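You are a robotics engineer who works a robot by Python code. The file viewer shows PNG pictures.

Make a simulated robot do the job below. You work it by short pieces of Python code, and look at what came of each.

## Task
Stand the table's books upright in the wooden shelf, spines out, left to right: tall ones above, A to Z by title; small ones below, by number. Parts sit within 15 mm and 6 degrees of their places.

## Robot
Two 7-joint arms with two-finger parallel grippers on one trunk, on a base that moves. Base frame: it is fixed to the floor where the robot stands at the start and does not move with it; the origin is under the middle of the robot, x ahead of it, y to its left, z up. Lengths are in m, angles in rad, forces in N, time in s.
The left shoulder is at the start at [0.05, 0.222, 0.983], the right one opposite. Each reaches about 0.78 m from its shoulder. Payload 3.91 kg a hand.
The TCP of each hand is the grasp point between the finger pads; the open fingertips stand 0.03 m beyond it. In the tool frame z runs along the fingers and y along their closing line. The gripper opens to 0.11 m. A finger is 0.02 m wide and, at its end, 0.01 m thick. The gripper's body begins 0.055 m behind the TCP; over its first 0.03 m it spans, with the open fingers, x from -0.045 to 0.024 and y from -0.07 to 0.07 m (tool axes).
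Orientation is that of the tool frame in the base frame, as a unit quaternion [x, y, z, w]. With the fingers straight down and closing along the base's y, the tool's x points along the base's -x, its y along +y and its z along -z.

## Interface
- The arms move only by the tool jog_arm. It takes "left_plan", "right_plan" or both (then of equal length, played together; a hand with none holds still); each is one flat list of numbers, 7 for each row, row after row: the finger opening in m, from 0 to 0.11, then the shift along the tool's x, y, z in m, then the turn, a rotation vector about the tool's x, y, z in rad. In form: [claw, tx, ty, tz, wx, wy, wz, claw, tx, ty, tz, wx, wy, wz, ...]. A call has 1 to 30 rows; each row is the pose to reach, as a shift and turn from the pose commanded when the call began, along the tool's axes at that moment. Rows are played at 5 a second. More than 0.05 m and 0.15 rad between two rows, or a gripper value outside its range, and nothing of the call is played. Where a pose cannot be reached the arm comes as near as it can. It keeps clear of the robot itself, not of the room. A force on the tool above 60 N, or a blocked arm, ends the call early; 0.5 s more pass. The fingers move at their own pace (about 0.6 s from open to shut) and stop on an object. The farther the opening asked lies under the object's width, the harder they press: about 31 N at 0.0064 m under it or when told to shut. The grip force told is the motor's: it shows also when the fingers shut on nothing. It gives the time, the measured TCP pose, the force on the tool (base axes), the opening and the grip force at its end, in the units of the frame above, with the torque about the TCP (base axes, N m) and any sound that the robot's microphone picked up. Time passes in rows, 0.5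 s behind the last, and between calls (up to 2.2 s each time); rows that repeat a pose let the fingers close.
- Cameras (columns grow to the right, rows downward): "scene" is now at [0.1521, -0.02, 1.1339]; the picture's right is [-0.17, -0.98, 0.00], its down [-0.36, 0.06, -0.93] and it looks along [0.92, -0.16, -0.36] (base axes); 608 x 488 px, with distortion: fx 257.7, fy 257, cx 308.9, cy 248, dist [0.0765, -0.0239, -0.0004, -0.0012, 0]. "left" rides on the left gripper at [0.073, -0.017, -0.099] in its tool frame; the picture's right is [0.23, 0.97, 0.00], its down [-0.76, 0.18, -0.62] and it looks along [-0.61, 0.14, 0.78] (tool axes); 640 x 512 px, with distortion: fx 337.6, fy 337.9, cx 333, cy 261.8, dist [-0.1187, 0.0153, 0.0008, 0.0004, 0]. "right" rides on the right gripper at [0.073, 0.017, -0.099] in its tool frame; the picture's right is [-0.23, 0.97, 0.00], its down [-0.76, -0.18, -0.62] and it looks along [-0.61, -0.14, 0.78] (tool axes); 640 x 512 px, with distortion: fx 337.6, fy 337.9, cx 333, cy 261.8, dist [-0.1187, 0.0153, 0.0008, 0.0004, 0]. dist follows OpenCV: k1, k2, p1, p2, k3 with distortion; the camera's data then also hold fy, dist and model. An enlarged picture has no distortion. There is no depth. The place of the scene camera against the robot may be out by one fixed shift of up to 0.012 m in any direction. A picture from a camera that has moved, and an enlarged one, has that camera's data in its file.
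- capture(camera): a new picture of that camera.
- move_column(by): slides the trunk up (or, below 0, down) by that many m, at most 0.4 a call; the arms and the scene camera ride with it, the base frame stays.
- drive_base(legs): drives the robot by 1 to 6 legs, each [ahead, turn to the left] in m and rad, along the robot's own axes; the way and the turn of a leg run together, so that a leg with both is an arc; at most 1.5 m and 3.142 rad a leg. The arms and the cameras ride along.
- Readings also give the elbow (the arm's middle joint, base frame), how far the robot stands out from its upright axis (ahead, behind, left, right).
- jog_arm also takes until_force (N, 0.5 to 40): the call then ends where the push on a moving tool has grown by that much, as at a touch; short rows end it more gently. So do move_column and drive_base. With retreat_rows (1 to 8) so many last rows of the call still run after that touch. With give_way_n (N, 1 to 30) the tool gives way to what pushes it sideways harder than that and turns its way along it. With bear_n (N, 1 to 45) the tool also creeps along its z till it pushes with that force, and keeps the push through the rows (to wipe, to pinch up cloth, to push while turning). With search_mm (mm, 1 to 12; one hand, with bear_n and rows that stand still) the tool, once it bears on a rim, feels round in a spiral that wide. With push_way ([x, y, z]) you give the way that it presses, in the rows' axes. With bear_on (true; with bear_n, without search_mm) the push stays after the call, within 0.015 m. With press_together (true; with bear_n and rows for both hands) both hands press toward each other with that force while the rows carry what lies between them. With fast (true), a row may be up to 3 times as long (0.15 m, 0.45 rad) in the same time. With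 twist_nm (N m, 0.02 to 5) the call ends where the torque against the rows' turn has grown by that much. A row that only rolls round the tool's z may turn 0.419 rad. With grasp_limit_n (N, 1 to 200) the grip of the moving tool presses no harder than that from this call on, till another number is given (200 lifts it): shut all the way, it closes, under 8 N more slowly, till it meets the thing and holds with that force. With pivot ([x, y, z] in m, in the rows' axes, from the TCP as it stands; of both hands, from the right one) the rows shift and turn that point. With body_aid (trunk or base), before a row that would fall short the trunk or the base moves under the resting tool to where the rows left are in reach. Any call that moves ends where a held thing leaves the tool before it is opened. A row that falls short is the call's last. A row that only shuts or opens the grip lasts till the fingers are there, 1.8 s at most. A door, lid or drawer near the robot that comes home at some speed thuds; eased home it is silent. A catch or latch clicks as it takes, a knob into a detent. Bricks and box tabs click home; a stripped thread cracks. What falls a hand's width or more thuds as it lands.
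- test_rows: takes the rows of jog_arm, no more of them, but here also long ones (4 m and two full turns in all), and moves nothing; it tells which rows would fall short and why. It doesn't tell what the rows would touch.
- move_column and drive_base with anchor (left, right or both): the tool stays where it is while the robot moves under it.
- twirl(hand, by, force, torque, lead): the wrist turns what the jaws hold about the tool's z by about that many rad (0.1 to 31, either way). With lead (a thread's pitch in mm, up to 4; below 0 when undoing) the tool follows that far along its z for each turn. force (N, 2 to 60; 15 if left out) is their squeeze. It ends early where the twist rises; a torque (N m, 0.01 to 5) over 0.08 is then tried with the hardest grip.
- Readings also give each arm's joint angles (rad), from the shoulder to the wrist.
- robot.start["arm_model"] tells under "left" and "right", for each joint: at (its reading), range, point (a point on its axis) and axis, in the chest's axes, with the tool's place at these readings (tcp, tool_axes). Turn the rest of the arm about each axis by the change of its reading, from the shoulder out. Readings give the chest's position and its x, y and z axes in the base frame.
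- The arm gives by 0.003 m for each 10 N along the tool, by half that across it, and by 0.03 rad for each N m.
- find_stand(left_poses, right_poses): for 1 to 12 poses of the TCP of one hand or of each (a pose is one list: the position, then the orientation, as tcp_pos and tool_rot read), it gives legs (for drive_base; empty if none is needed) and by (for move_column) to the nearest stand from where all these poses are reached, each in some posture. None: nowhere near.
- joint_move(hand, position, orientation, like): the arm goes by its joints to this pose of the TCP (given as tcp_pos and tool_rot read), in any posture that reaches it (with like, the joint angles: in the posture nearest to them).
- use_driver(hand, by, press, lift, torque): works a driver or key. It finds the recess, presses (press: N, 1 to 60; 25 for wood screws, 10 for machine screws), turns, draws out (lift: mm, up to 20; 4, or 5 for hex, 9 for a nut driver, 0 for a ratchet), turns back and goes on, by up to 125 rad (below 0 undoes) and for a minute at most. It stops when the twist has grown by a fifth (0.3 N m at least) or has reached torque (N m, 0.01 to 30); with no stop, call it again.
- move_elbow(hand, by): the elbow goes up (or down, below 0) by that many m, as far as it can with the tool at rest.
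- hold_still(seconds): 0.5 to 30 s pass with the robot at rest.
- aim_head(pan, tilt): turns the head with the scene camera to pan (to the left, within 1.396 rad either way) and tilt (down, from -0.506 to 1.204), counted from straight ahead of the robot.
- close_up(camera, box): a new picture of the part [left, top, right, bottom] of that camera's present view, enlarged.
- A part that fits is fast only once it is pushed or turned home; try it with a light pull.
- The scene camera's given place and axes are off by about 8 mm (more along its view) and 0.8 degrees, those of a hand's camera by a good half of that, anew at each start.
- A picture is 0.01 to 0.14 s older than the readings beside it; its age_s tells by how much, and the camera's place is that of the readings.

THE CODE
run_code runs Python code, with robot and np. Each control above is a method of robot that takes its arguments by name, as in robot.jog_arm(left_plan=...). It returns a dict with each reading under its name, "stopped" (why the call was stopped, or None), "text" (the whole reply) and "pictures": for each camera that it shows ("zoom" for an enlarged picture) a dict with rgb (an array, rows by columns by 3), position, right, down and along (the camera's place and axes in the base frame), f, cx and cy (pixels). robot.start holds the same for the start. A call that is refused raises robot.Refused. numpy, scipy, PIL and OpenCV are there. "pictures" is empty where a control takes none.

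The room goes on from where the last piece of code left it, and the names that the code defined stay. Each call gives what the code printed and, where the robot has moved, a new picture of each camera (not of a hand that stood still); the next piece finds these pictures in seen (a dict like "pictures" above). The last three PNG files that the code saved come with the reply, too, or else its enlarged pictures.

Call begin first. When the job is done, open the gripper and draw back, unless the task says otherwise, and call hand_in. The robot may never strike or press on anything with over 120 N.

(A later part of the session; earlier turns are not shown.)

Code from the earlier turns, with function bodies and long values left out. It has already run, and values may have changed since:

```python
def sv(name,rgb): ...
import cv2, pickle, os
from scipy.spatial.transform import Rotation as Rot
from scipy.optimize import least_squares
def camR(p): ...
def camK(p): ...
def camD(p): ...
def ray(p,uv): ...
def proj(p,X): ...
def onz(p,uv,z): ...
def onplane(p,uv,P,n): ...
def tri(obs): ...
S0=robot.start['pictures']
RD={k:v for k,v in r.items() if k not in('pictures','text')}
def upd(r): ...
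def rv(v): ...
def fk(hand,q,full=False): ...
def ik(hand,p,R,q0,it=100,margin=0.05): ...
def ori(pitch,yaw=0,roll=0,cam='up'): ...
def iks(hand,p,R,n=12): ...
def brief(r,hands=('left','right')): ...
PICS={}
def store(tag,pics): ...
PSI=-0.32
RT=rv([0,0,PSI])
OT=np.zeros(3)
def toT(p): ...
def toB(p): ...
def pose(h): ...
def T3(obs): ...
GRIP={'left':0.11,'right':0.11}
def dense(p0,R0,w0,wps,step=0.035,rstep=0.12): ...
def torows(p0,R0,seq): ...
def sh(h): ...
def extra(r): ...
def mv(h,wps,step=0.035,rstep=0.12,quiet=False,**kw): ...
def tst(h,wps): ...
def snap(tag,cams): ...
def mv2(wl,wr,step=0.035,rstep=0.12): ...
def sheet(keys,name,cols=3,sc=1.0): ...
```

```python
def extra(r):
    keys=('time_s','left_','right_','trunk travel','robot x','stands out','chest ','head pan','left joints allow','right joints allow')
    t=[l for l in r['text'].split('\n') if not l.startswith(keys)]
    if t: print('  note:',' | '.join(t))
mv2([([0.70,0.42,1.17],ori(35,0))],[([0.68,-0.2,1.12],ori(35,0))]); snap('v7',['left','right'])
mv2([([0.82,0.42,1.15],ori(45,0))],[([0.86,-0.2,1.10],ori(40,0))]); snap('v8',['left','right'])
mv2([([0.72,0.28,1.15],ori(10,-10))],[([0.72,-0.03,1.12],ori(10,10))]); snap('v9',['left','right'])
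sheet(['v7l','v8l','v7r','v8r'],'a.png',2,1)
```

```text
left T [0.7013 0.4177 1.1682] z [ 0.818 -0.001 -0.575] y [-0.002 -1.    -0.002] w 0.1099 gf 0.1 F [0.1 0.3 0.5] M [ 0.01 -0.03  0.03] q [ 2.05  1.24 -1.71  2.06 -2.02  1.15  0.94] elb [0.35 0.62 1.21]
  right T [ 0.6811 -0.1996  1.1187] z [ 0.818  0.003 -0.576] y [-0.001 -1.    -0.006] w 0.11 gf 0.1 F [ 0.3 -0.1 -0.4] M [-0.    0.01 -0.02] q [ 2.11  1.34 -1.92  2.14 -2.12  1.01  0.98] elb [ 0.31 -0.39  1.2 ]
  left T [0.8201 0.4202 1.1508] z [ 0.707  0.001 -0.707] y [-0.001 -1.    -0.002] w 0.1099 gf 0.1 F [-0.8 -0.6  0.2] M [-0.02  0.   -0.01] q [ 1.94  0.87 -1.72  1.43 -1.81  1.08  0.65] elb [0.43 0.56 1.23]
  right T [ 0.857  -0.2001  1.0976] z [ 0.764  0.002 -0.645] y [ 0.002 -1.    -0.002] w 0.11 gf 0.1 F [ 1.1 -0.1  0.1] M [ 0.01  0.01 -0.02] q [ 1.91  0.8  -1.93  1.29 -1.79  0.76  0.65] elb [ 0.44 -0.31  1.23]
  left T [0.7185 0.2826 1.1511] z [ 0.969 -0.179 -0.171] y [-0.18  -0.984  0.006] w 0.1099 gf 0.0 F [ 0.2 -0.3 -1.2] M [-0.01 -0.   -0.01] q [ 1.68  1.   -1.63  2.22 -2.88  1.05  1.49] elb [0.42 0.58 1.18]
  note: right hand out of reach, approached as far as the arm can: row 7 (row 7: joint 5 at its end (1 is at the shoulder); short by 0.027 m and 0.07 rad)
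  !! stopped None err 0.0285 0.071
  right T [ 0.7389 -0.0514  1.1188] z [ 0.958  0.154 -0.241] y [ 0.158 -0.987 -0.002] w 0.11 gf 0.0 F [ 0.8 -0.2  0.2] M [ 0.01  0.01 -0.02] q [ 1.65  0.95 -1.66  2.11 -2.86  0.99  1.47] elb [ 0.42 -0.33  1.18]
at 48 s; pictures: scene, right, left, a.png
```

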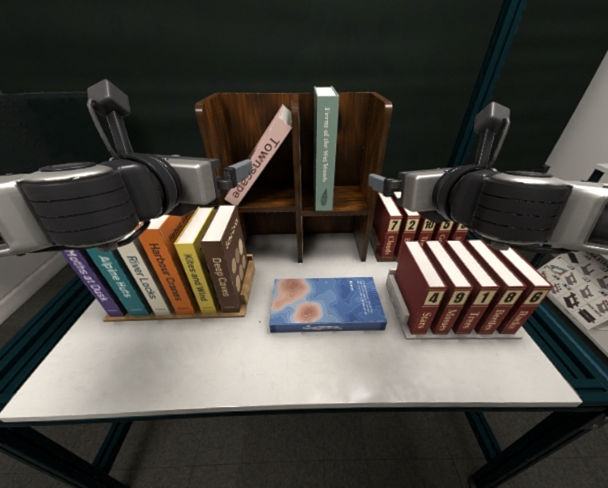

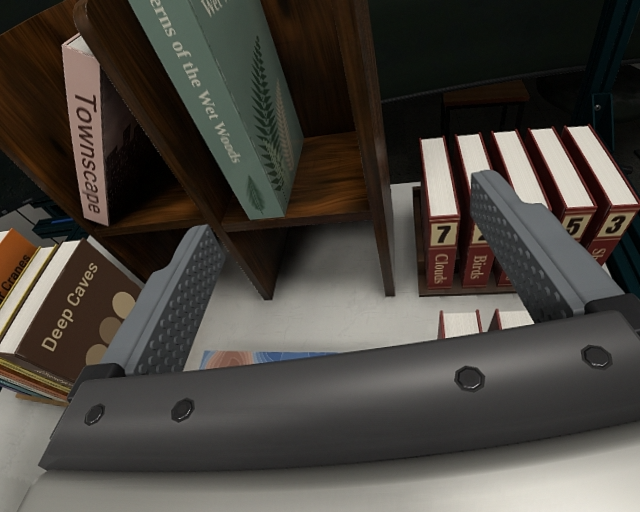

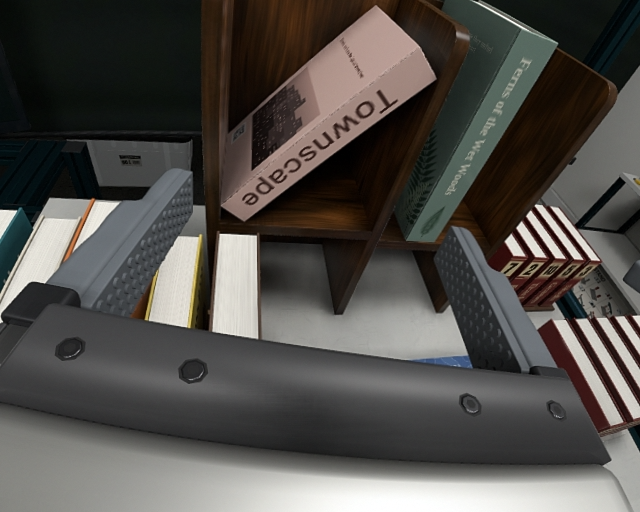

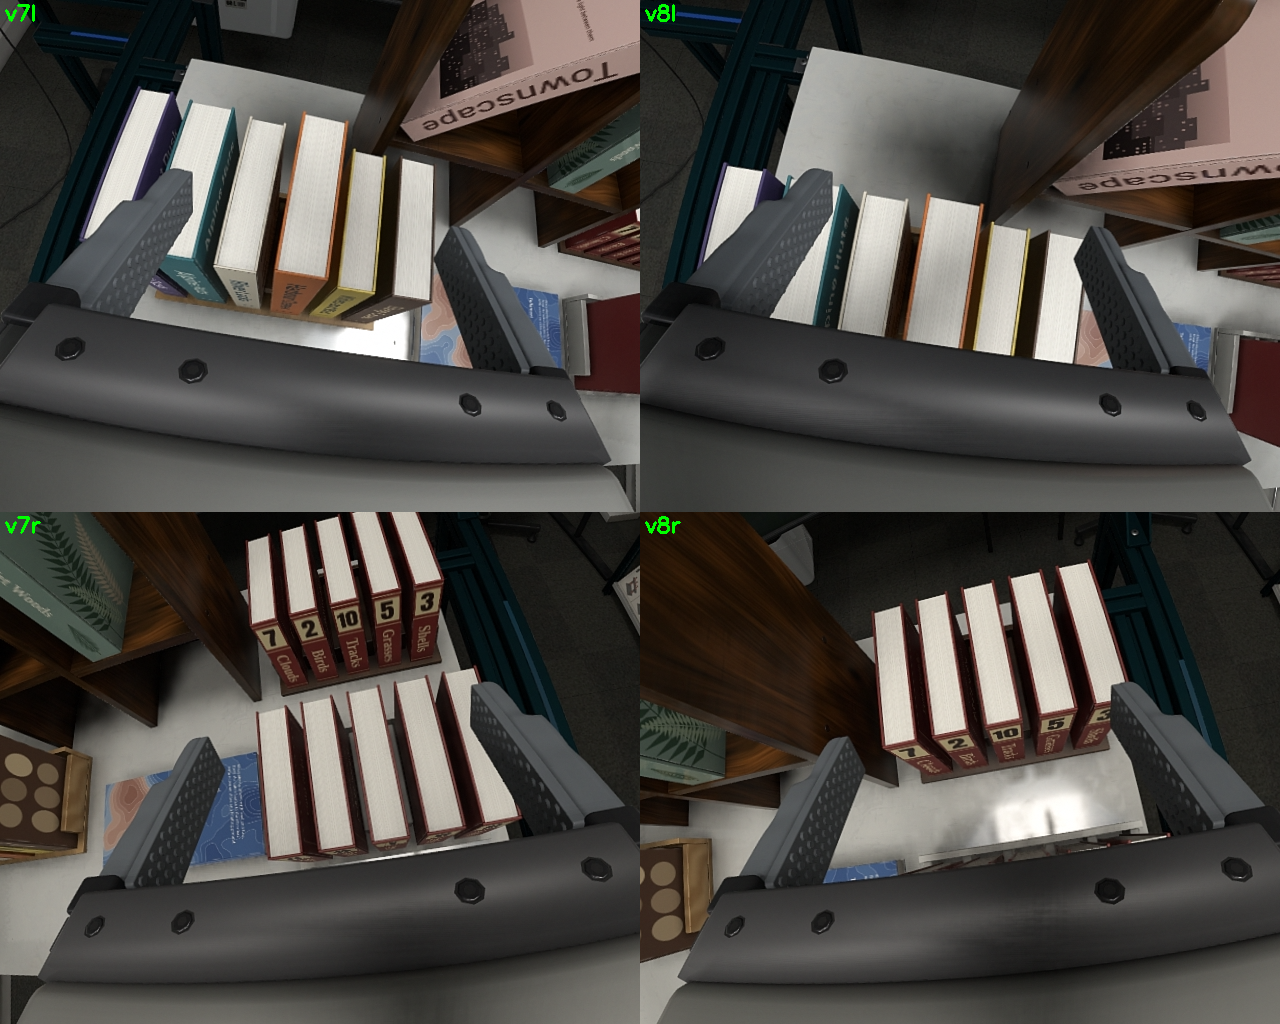

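```python
from scipy.sparse import lil_matrix
sift=cv2.SIFT_create(nfeatures=4000,contrastThreshold=0.02)
def handmask(c):
    m=np.full((512,640),255,np.uint8)
    if c=='left': poly=[(0,275),(45,270),(110,195),(175,160),(200,168),(200,220),(140,310),(440,350),(428,255),(448,220),(475,225),(525,285),(575,370),(640,470),(640,512),(0,512)]
    else: poly=[(0,512),(30,460),(70,365),(140,275),(190,220),(215,220),(232,258),(190,360),(520,318),(463,210),(465,165),(500,165),(555,205),(640,290),(640,512)]
    cv2.fillPoly(m,[np.array(poly)],0); return m
FE={}
def feats(k):
    if k in FE: return FE[k]
    p=PICS[k]; g=cv2.cvtColor(p['rgb'],cv2.COLOR_RGB2GRAY); g=cv2.resize(g,None,fx=2,fy=2,interpolation=cv2.INTER_CUBIC)
    m=None if p['cam']=='scene' else cv2.resize(handmask(p['cam']),None,fx=2,fy=2,interpolation=cv2.INTER_NEAREST)
    kp,de=sift.detectAndCompute(g,m); uv=(np.array([q.pt for q in kp])+0.25)/2-0.5
    de=np.sqrt(de/de.sum(1,keepdims=True))
    n=cv2.undistortPointsIter(uv[:,None,:],camK(p),camD(p),None,None,(3,50,1e-9))[:,0]
    FE[k]=(uv,de.astype('float32'),np.c_[n,np.ones(len(n))]); return FE[k]
keys=[k for k in PICS if k not in('v2s',)]
par={}
def find(a):
    while par.setdefault(a,a)!=a: a=par[a]
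    return a
bf=cv2.BFMatcher()
for i,a in enumerate(keys):
    for b in keys[i+1:]:
        ua,da,na=feats(a); ub,db,nb=feats(b); oa,ob=np.array(PICS[a]['position']),np.array(PICS[b]['position'])
        if np.linalg.norm(oa-ob)<0.02: continue
        Ra,Rb=camR(PICS[a]),camR(PICS[b])
        for m,n in bf.knnMatch(da,db,k=2):
            if m.distance>0.72*n.distance: continue
            d1=Ra@na[m.queryIdx]; d2=Rb@nb[m.trainIdx]; d1/=np.linalg.norm(d1); d2/=np.linalg.norm(d2)
            if d1@d2>0.995: continue
            t=np.linalg.lstsq(np.c_[d1,-d2],ob-oa,rcond=None)[0]; X1=oa+t[0]*d1; X2=ob+t[1]*d2; X=toT(X1)
            if t.min()<0.1 or np.linalg.norm(X1-X2)>0.015 or not(0.5<X[0]<1.2 and -0.45<X[1]<0.7 and 0.76<X[2]<1.25): continue
            par[find((a,m.queryIdx))]=find((b,m.trainIdx))
tr={}
for n in list(par): tr.setdefault(find(n),[]).append(n)
tracks=[t for t in tr.values() if len(set(k for k,_ in t))==len(t) and len(t)>=2]
print(len(tracks),np.bincount([len(t) for t in tracks]))
from collections import Counter
print(Counter(k for t in tracks for k,_ in t))
```

```text
2113 [   0    0 1528  339  137   65   24   10    6    1    0    3]
Counter({'v2l': 516, 'v4l': 448, 'v4r': 402, 'v3l': 391, 'v2r': 337, 'v7r': 324, 'v3r': 306, 'v1l': 299, 'v1s': 288, 'v6r': 251, 'v1r': 210, 'v7l': 189, 'v9r': 186, 'v6l': 185, 'v0s': 178, 'v9l': 169, 'v0r': 160, 'v5r': 159, 'v5l': 94, 'v8l': 60, 'v8r': 52, 'v0l': 46})
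at 48 s; pictures: none, as the robot has not moved
```

```python
TR=[t for t in tracks if len(t)>=3]+[t for t in tracks if len(t)==2][::3]
cams=['scene','left','right']
vi={k:i for i,k in enumerate(keys)}
ob_v=np.array([vi[k] for t in TR for k,_ in t]); ob_t=np.array([j for j,t in enumerate(TR) for _ in t]); ob_n=np.array([FE[k][2][i][:2] for t in TR for k,i in t])
ob_f=np.array([PICS[keys[v]]['f'] for v in ob_v])
V_R=np.array([camR(PICS[k]) for k in keys]); V_o=np.array([PICS[k]['position'] for k in keys]); V_c=np.array([cams.index(PICS[k]['cam']) for k in keys])
nv=len(keys)
def viewposes(x):
    cm=x[:18].reshape(3,6); pv=x[18:18+6*nv].reshape(nv,6)
    R=Rot.from_rotvec(pv[:,3:]).as_matrix()@V_R@Rot.from_rotvec(cm[V_c,3:]).as_matrix()
    o=V_o+pv[:,:3]+np.einsum('nij,nj->ni',V_R,cm[V_c,:3]); return R,o
def tri_all(R,o,w):
    d=np.einsum('nij,nj->ni',R[ob_v],np.c_[ob_n,np.ones(len(ob_n))]); d/=np.linalg.norm(d,axis=1,keepdims=True)
    M=(np.eye(3)-d[:,:,None]*d[:,None,:])*w[:,None,None]; A=np.zeros((len(TR),3,3)); b=np.zeros((len(TR),3))
    np.add.at(A,ob_t,M); np.add.at(b,ob_t,np.einsum('nij,nj->ni',M,o[ob_v])); return np.linalg.solve(A+1e-12*np.eye(3),b[...,None])[...,0]
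def reproj(x,w):
    R,o=viewposes(x); X=tri_all(R,o,w); Xc=np.einsum('nji,nj->ni',R[ob_v],X[ob_t]-o[ob_v])
    return (Xc[:,:2]/Xc[:,2:]-ob_n)*ob_f[:,None],X
sig=np.r_[[0.008]*3,[0.012]*3,[0.004]*3,[0.007]*3,[0.004]*3,[0.007]*3,np.concatenate([[0.001*(2 if k[:2]=='v0' else 1)]*3+[0.002]*3 for k in keys])]
x=np.zeros(len(sig)); w=np.ones(len(ob_v))
for it,c in enumerate([6,3,1.5,1,0.7,0.7]):
    e,_=reproj(x,np.ones(len(ob_v))); en=np.linalg.norm(e,axis=1); tm=np.zeros(len(TR)); np.maximum.at(tm,ob_t,en)
    wt=1/(1+(tm[ob_t]/c)**2)**2
    f=lambda x: np.r_[(reproj(x,np.ones(len(ob_v)))[0]*np.sqrt(wt)[:,None]/0.5).ravel(),x/sig]
    s_=least_squares(f,x,x_scale=sig,max_nfev=4); x=s_.x
    print(it,np.median(en).round(3))
cov=np.linalg.inv(s_.jac.T@s_.jac)
print(x[:18].reshape(3,6)); print(np.sqrt(np.diag(cov))[:18].reshape(3,6)); print(x[18:].reshape(-1,6).std(0))
XBA=x.copy()
```

```text
0 1.714
1 0.294
2 0.21
3 0.203
4 0.202
5 0.2
[[-0.0035 -0.0021 -0.0084 -0.0051 -0.0069  0.0031]
 [ 0.0039 -0.0026  0.003  -0.0036  0.0053 -0.0008]
 [-0.0024 -0.003   0.0041 -0.0048  0.0086 -0.0093]]
[[0.0013 0.0014 0.0013 0.0022 0.0019 0.0018]
 [0.0004 0.0005 0.0009 0.0009 0.0008 0.0012]
 [0.0004 0.0006 0.0009 0.001  0.0009 0.0012]]
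[0.0007 0.0005 0.0007 0.0007 0.0005 0.0009]
at 48 s; pictures: none, as the robot has not moved
```

```python
CAL={c:XBA[:18].reshape(3,6)[i] for i,c in enumerate(cams)}
def setpose(p,R,o):
    p['right'],p['down'],p['along']=R[:,0],R[:,1],R[:,2]; p['position']=o
RAW={k:dict(p) for k,p in PICS.items()}
Rv,ov=viewposes(XBA)
for k in keys: setpose(PICS[k],Rv[vi[k]],ov[vi[k]])
def fixp(p,c):
    p=dict(p); p['cam']=c; R=camR(p); setpose(p,R@rv(CAL[c][3:]),np.array(p['position'])+R@CAL[c][:3]); return p
def store(tag,pics):
    for k,p in pics.items():
        if k in CAL: PICS[tag+k[0]]=fixp(p,k)
PICS['v2s']=fixp(RAW['v2s'],'scene')
e,X=reproj(XBA,np.ones(len(ob_v))); en=np.linalg.norm(e,axis=1); tm=np.zeros(len(TR)); np.maximum.at(tm,ob_t,en)
cnt=np.bincount(ob_t); PB=X[(tm<0.8)]; P=toT(PB)
def scat(P,ax,rngs,sc=1400):
    (a0,a1),(b0,b1)=rngs; W=int(abs(a1-a0)*sc); H=int(abs(b1-b0)*sc); im=np.full((H,W,3),255,np.uint8)
    for v in np.arange(np.ceil(min(a0,a1)*20)/20,max(a0,a1),0.05):
        u=int((v-a0)/(a1-a0)*W); cv2.line(im,(u,0),(u,H),(210,210,210),1); cv2.putText(im,'%.2f'%v,(u-15,12),0,0.4,(0,0,255),1)
    for v in np.arange(np.ceil(min(b0,b1)*20)/20,max(b0,b1),0.05):
        u=int((v-b0)/(b1-b0)*H); cv2.line(im,(0,u),(W,u),(210,210,210),1); cv2.putText(im,'%.2f'%v,(0,u),0,0.4,(0,0,255),1)
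    for p in P: cv2.circle(im,(int((p[ax[0]]-a0)/(a1-a0)*W),int((p[ax[1]]-b0)/(b1-b0)*H)),1,(200,0,0),-1)
    return im
sv('a.png',scat(P,(1,0),((0.65,-0.4),(1.15,0.5))))
sv('b.png',scat(P,(1,2),((0.65,-0.4),(1.25,0.75))))
def fitline(m):
    Q=P[m]; w=np.ones(len(Q))
    for _ in range(10):
        A=np.c_[np.ones(len(Q)),Q[:,1]-Q[:,1].mean(),Q[:,2]-Q[:,2].mean()]; c=np.linalg.lstsq(A*w[:,None],Q[:,0]*w,rcond=None)[0]; r_=Q[:,0]-A@c; w=1/(1+(r_/0.0015)**2)
    return len(Q),c,Q[:,1:].mean(0),np.median(abs(r_))
print('rackL',fitline((abs(P[:,0]-0.725)<0.025)&(P[:,1]>0.29)&(P[:,2]>0.81)&(P[:,2]<0.97)))
print('rackR1',fitline((abs(P[:,0]-0.67)<0.025)&(P[:,1]<-0.1)&(P[:,2]>0.81)&(P[:,2]<0.92)))
print('rackR2',fitline((abs(P[:,0]-0.93)<0.04)&(P[:,1]<-0.08)&(P[:,2]>0.81)&(P[:,2]<0.92)))
```

```text
rackL (138, array([ 0.7276, -0.0209,  0.0003]), array([0.4272, 0.9167]), np.float64(0.0009142298416135453))
rackR1 (87, array([ 0.6676, -0.0146, -0.002 ]), array([-0.2024,  0.8716]), np.float64(0.0004523218808136775))
rackR2 (150, array([ 0.9299, -0.0156,  0.0042]), array([-0.2035,  0.87  ]), np.float64(0.0006403407885722245))
at 48 s; pictures: a.png, b.png
```

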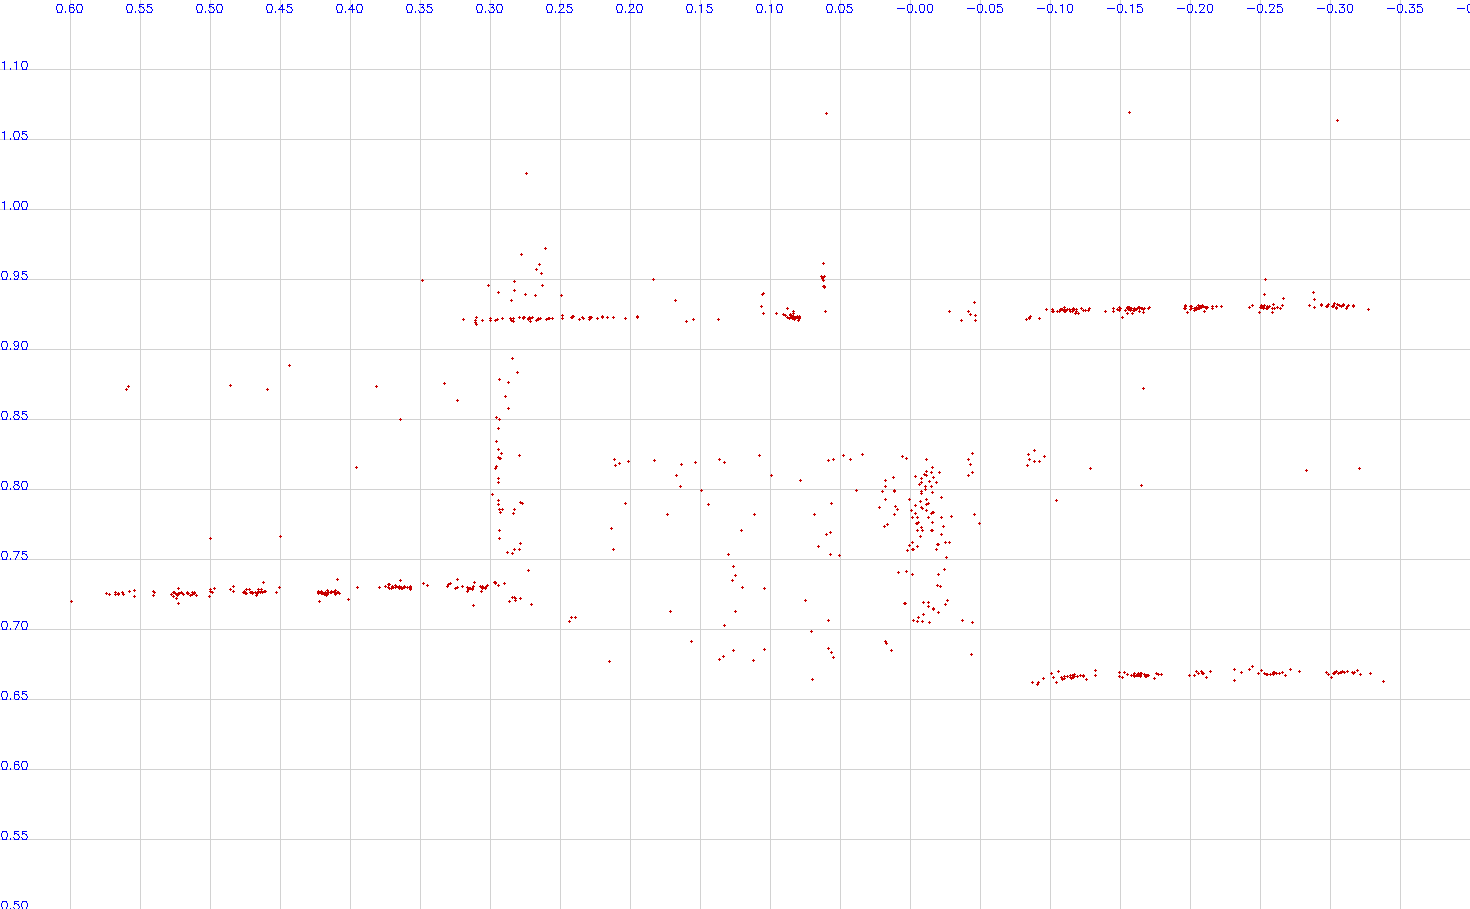

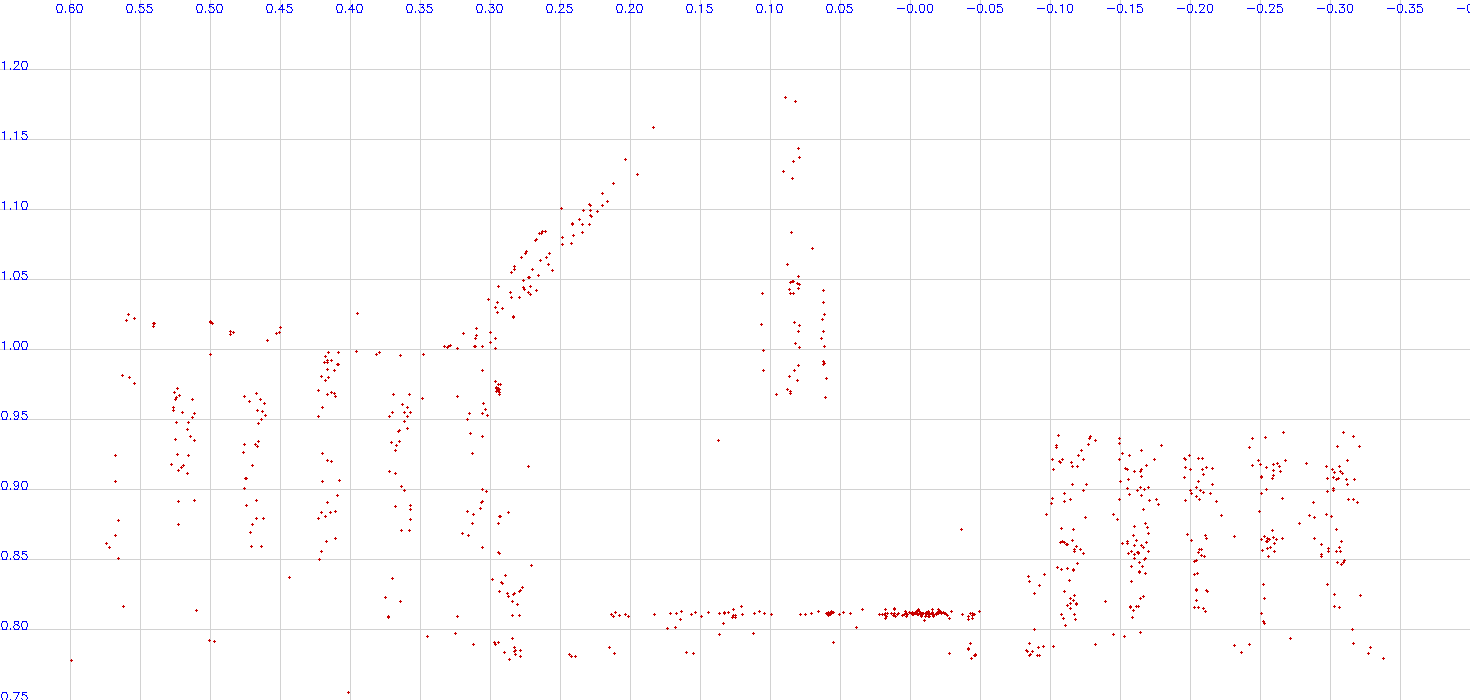

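```python
PSI=-0.3045; RT=rv([0,0,PSI]); P=toT(PB)
print('rackL',fitline((abs(P[:,0]-0.735)<0.025)&(P[:,1]>0.28)&(P[:,2]>0.81)&(P[:,2]<0.97)))
print('rackR1',fitline((abs(P[:,0]-0.665)<0.025)&(P[:,1]<-0.1)&(P[:,2]>0.81)&(P[:,2]<0.92)))
print('rackR2',fitline((abs(P[:,0]-0.93)<0.04)&(P[:,1]<-0.08)&(P[:,2]>0.81)&(P[:,2]<0.92)))
print('town',fitline((abs(P[:,0]-0.926)<0.006)&(P[:,1]>0.15)&(P[:,2]>0.97)))
print('ferns',fitline((abs(P[:,0]-0.926)<0.008)&(P[:,1]<0.1)&(P[:,1]>0.05)&(P[:,2]>0.97)))
m=(abs(P[:,2]-0.811)<0.005)&(P[:,1]<0.2)&(P[:,1]>-0.06)&(P[:,0]<0.83); print('blue top',np.median(P[m,2]))
def rect(p,axis,val,ur,vr,sc=2500,grid=0.01,gain=1.0,lab=None,ticks=True):
    # axis 'X': u=Y (left->right ur), v=z ; axis 'z': u=Y, v=X ; axis 'Y': u=X, v=z
    if isinstance(p,str): lab=lab or p; p=PICS[p]
    W=int(abs(ur[1]-ur[0])*sc); H=int(abs(vr[1]-vr[0])*sc)
    U,V=np.meshgrid(ur[0]+np.sign(ur[1]-ur[0])*np.arange(W)/sc,vr[0]+np.sign(vr[1]-vr[0])*np.arange(H)/sc); C=np.full_like(U,val)
    Q={'X':(C,U,V),'z':(V,U,C),'Y':(U,C,V)}[axis]; Q=toB(np.stack(Q,-1).reshape(-1,3))
    Xc=(Q-np.array(p['position']))@camR(p); x=Xc[:,0]/Xc[:,2]; y=Xc[:,1]/Xc[:,2]; r2=x*x+y*y; k1,k2,p1,p2,k3=camD(p); K=camK(p)
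    d=1+k1*r2+k2*r2*r2; xd=x*d+2*p1*x*y+p2*(r2+2*x*x); yd=y*d+p1*(r2+2*y*y)+2*p2*x*y
    mx=(K[0,0]*xd+K[0,2]); my=(K[1,1]*yd+K[1,2]); bad=(Xc[:,2]<0.01)|(r2>3); mx[bad]=-10
    im=cv2.remap(p['rgb'],mx.reshape(H,W).astype('float32'),my.reshape(H,W).astype('float32'),cv2.INTER_CUBIC)
    if gain!=1: im=(255*(im/255.)**(1/gain)).astype('uint8')
    ov=im.copy()
    for rr,isu in((ur,1),(vr,0)):
        for i in range(int(np.ceil(min(rr)/grid)),int(np.floor(max(rr)/grid))+1):
            v=i*grid; u=int(round(abs(v-rr[0])*sc)); big=i%5==0; col=(0,255,255) if big else (0,255,0)
            if isu:
                cv2.line(ov,(u,0),(u,H),col,1); cv2.line(im,(u,0),(u,8),col,1)
            else:
                cv2.line(ov,(0,u),(W,u),col,1); cv2.line(im,(0,u),(8,u),col,1)
    im=cv2.addWeighted(im,0.78,ov,0.22,0)
    for rr,isu in((ur,1),(vr,0)):
        for i in range(int(np.ceil(min(rr)/grid)),int(np.floor(max(rr)/grid))+1):
            if i%5==0:
                u=int(round(abs(i*grid-rr[0])*sc)); cv2.putText(im,'%.2f'%(i*grid),(u-16,20) if isu else (8,u+4),0,0.45,(0,255,255),1)
    if lab: cv2.putText(im,'%s %s=%.3f'%(lab,axis,val),(50,H-8),0,0.5,(255,255,0),1)
    return im
sv('a.png',rect('v9r','X',0.924,(0.36,-0.12),(1.25,0.76),gain=1.6,sc=2200))
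sv('b.png',rect('v9l','X',0.924,(0.36,-0.12),(1.25,0.76),gain=1.6,sc=2200))
z=fixp(robot.close_up(camera='scene',box=[180,70,420,270])['pictures']['zoom'],'scene'); PICS['z1']=z
sv('c.png',rect('z1','X',0.924,(0.36,-0.12),(1.25,0.76),gain=1.6,sc=2200))
```

```text
rackL (138, array([ 0.7341, -0.0054,  0.0003]), array([0.4159, 0.9167]), np.float64(0.0009142419990855188))
rackR1 (87, array([ 0.6644,  0.0009, -0.002 ]), array([-0.2127,  0.8716]), np.float64(0.0004523738888448925))
rackR2 (150, array([ 0.9266, -0.0001,  0.0042]), array([-0.2179,  0.87  ]), np.float64(0.0006402417114826919))
town (71, array([ 0.9261, -0.0147, -0.0105]), array([0.2445, 1.063 ]), np.float64(0.0004272380867871295))
ferns (33, array([0.9245, 0.1569, 0.0045]), array([0.0699, 1.048 ]), np.float64(0.0005844956537529589))
blue top 0.8115571258801062
at 48 s; pictures: a.png, b.png, c.png
```

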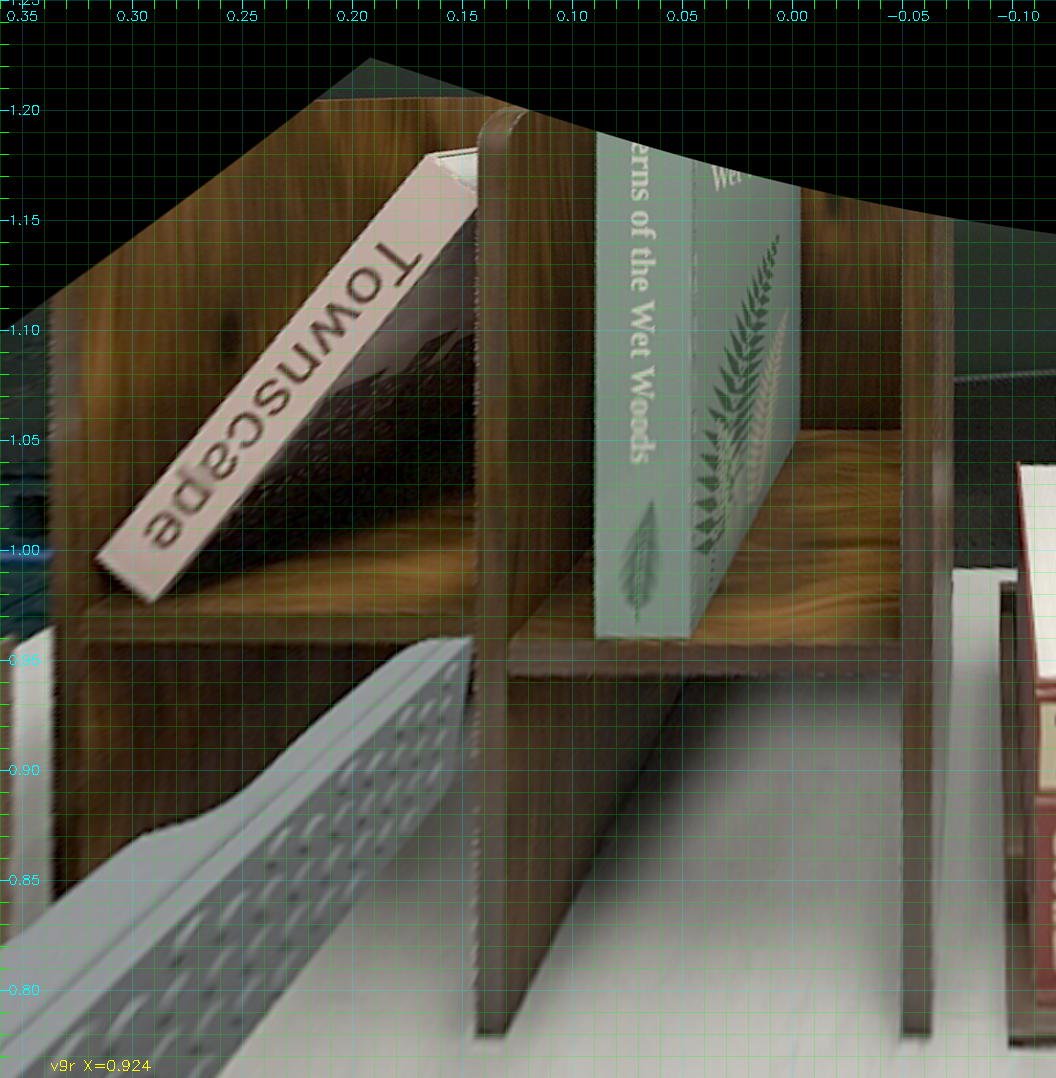

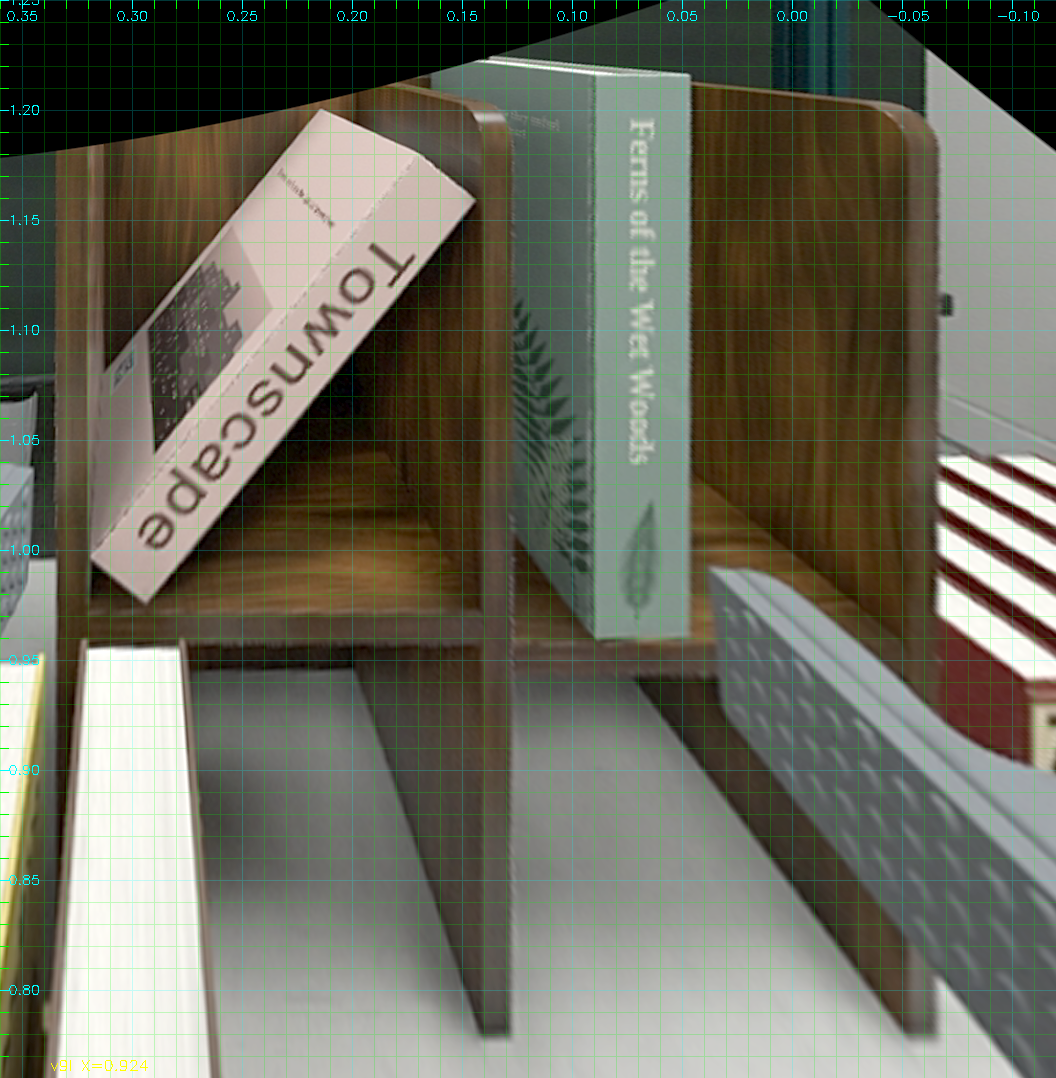

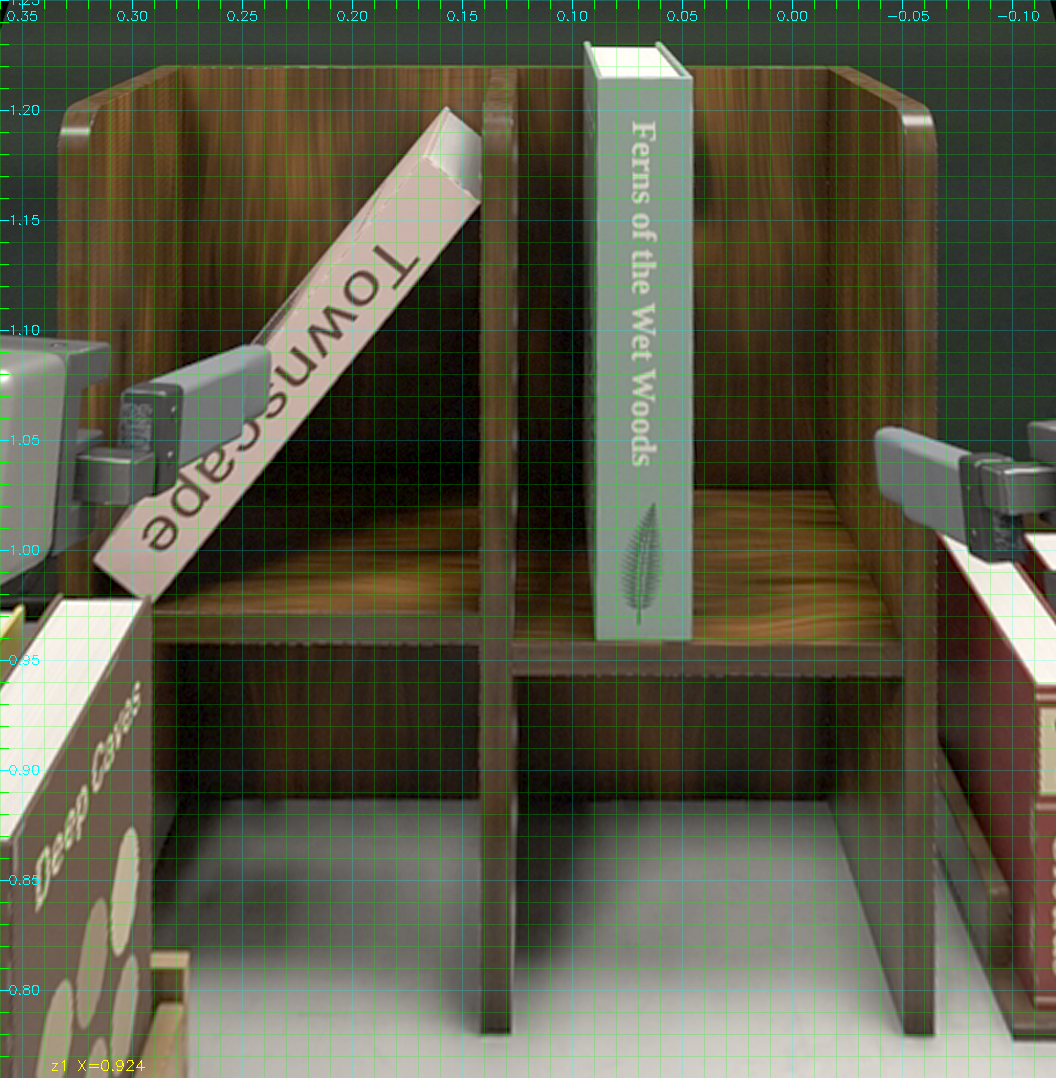

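```python
for k,c in(('z1','scene'),):
    o=toT(PICS[k]['position']); print(o,'back X',o[0]+(0.924-o[0])*(o[2]-0.780)/(o[2]-0.8865),o[0]+(0.924-o[0])*(o[2]-0.958)/(o[2]-1.027),'ferns back',o[0]+(0.924-o[0])*(o[2]-1.215)/(o[2]-1.230))
sv('a.png',np.vstack([rect(k,'X',0.734,(0.62,0.24),(1.06,0.77),gain=1.3,sc=2300) for k in('v2l','v1s')]))
sv('b.png',np.vstack([rect(k,'X',0.6645,(-0.07,-0.37),(0.96,0.77),gain=1.5,sc=3200) for k in('v2r','v3r')]))
sv('c.png',np.vstack([rect(k,'X',0.9266,(-0.07,-0.37),(0.96,0.77),gain=1.5,sc=3200) for k in('v7r','v4r')]))
```

```text
[0.3276 0.1183 1.2939] back X 1.0798916605158873 1.0781641443849472 ferns back 1.0639483857160272
at 48 s; pictures: a.png, b.png, c.png
```

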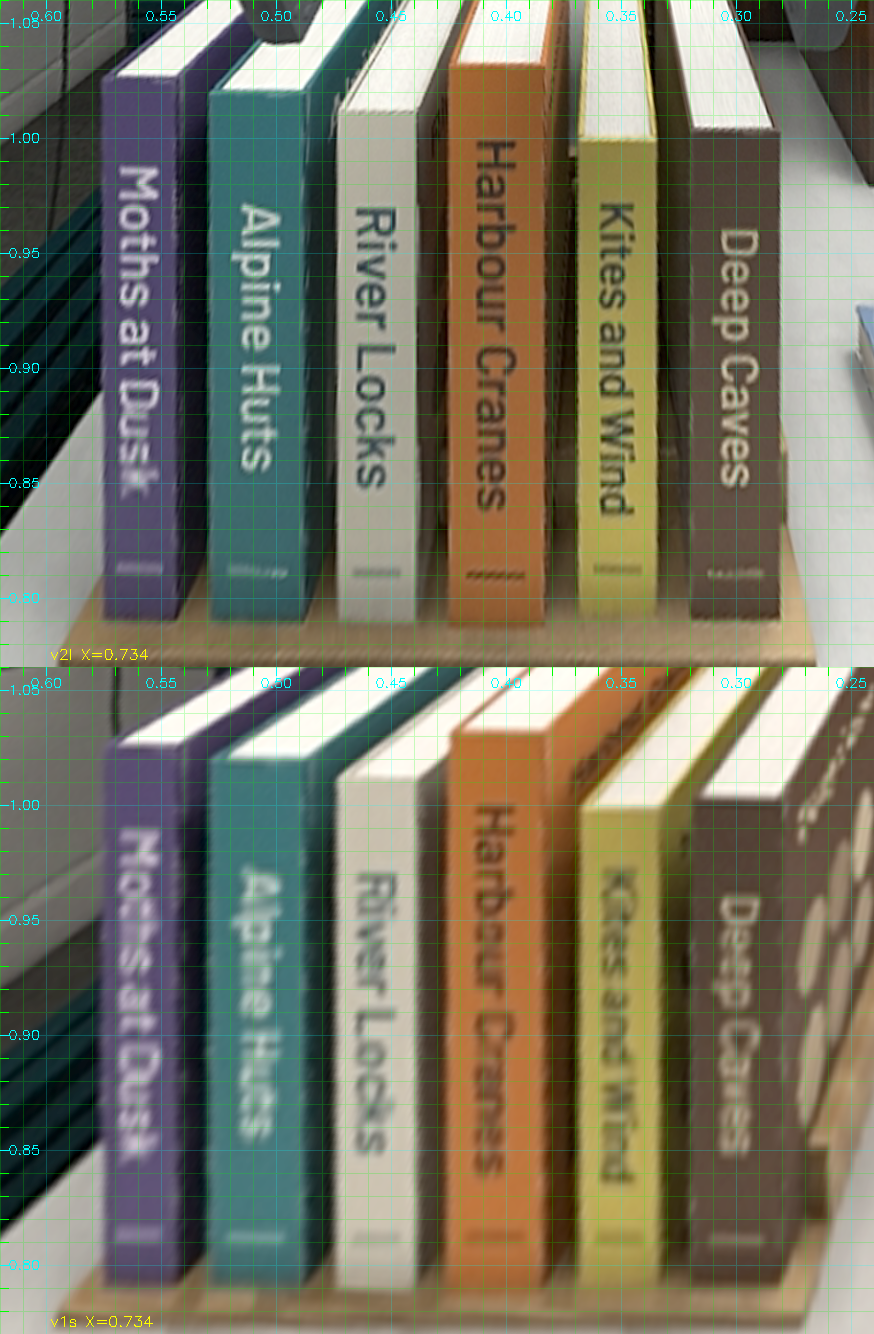

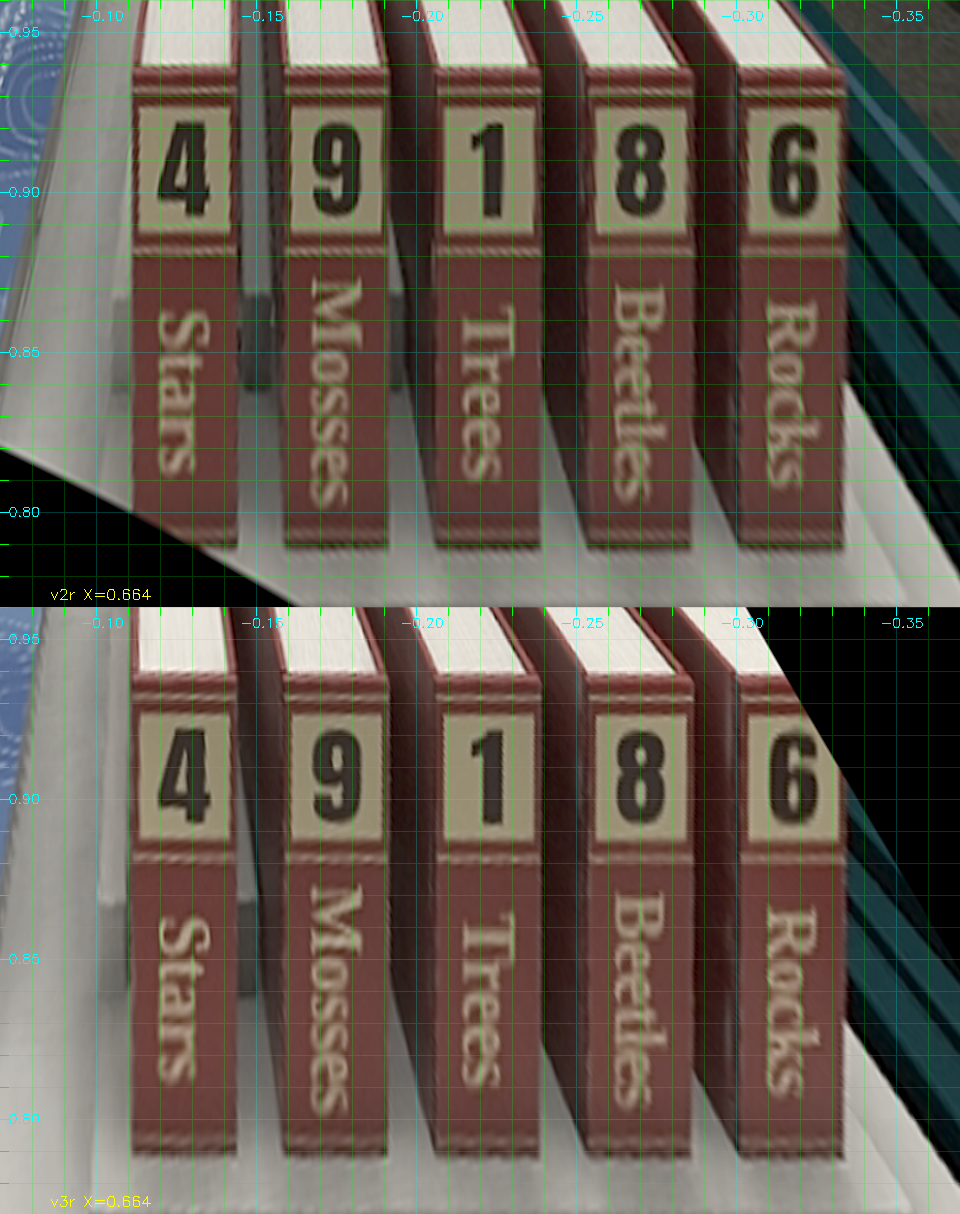

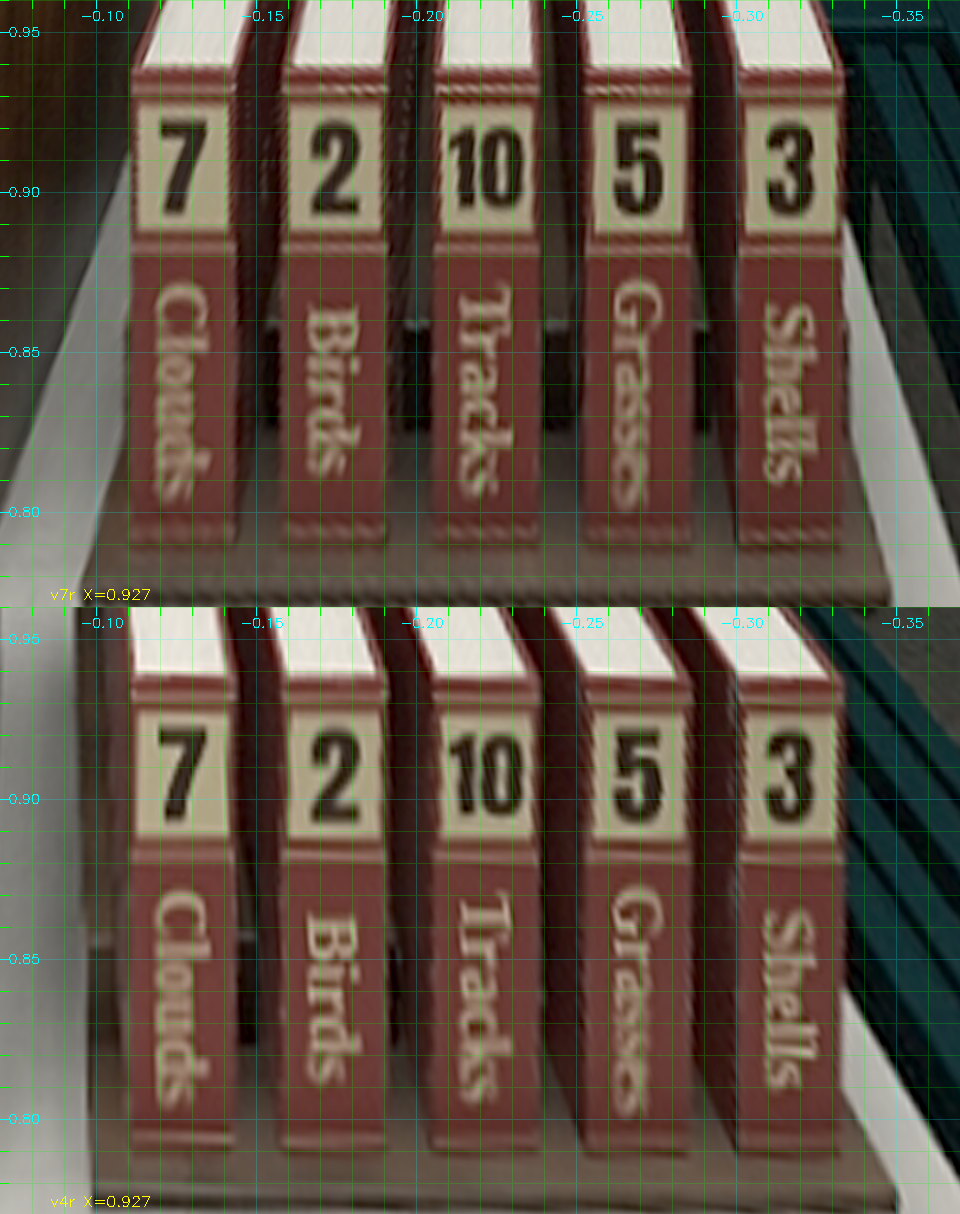

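```python
sv('a.png',np.hstack([rect('v7r','z',0.939,(-0.08,-0.36),(1.10,0.64),gain=1.3,sc=2200),rect('v8r','z',0.939,(-0.08,-0.36),(1.10,0.64),gain=1.3,sc=2200)]))
tall={'M':(0.5587,0.033,1.027),'A':(0.508,0.0413,1.021),'R':(0.456,0.0343,1.012),'H':(0.4037,0.042,1.032),'K':(0.3515,0.0335,0.999),'D':(0.3005,0.039,1.004)}
sv('b.png',np.hstack([rect('v7l','z',z,(y+0.035,y-0.035),(0.91,0.71),gain=1.0,sc=3200,lab=n) for n,(y,t,z) in tall.items()]))
sv('c.png',np.vstack([rect(k,'z',0.8115,(0.30,-0.12),(0.86,0.65),gain=1.2,sc=2500) for k in('v6r','v3r')]))
```

```text
at 48 s; pictures: a.png, b.png, c.png
```

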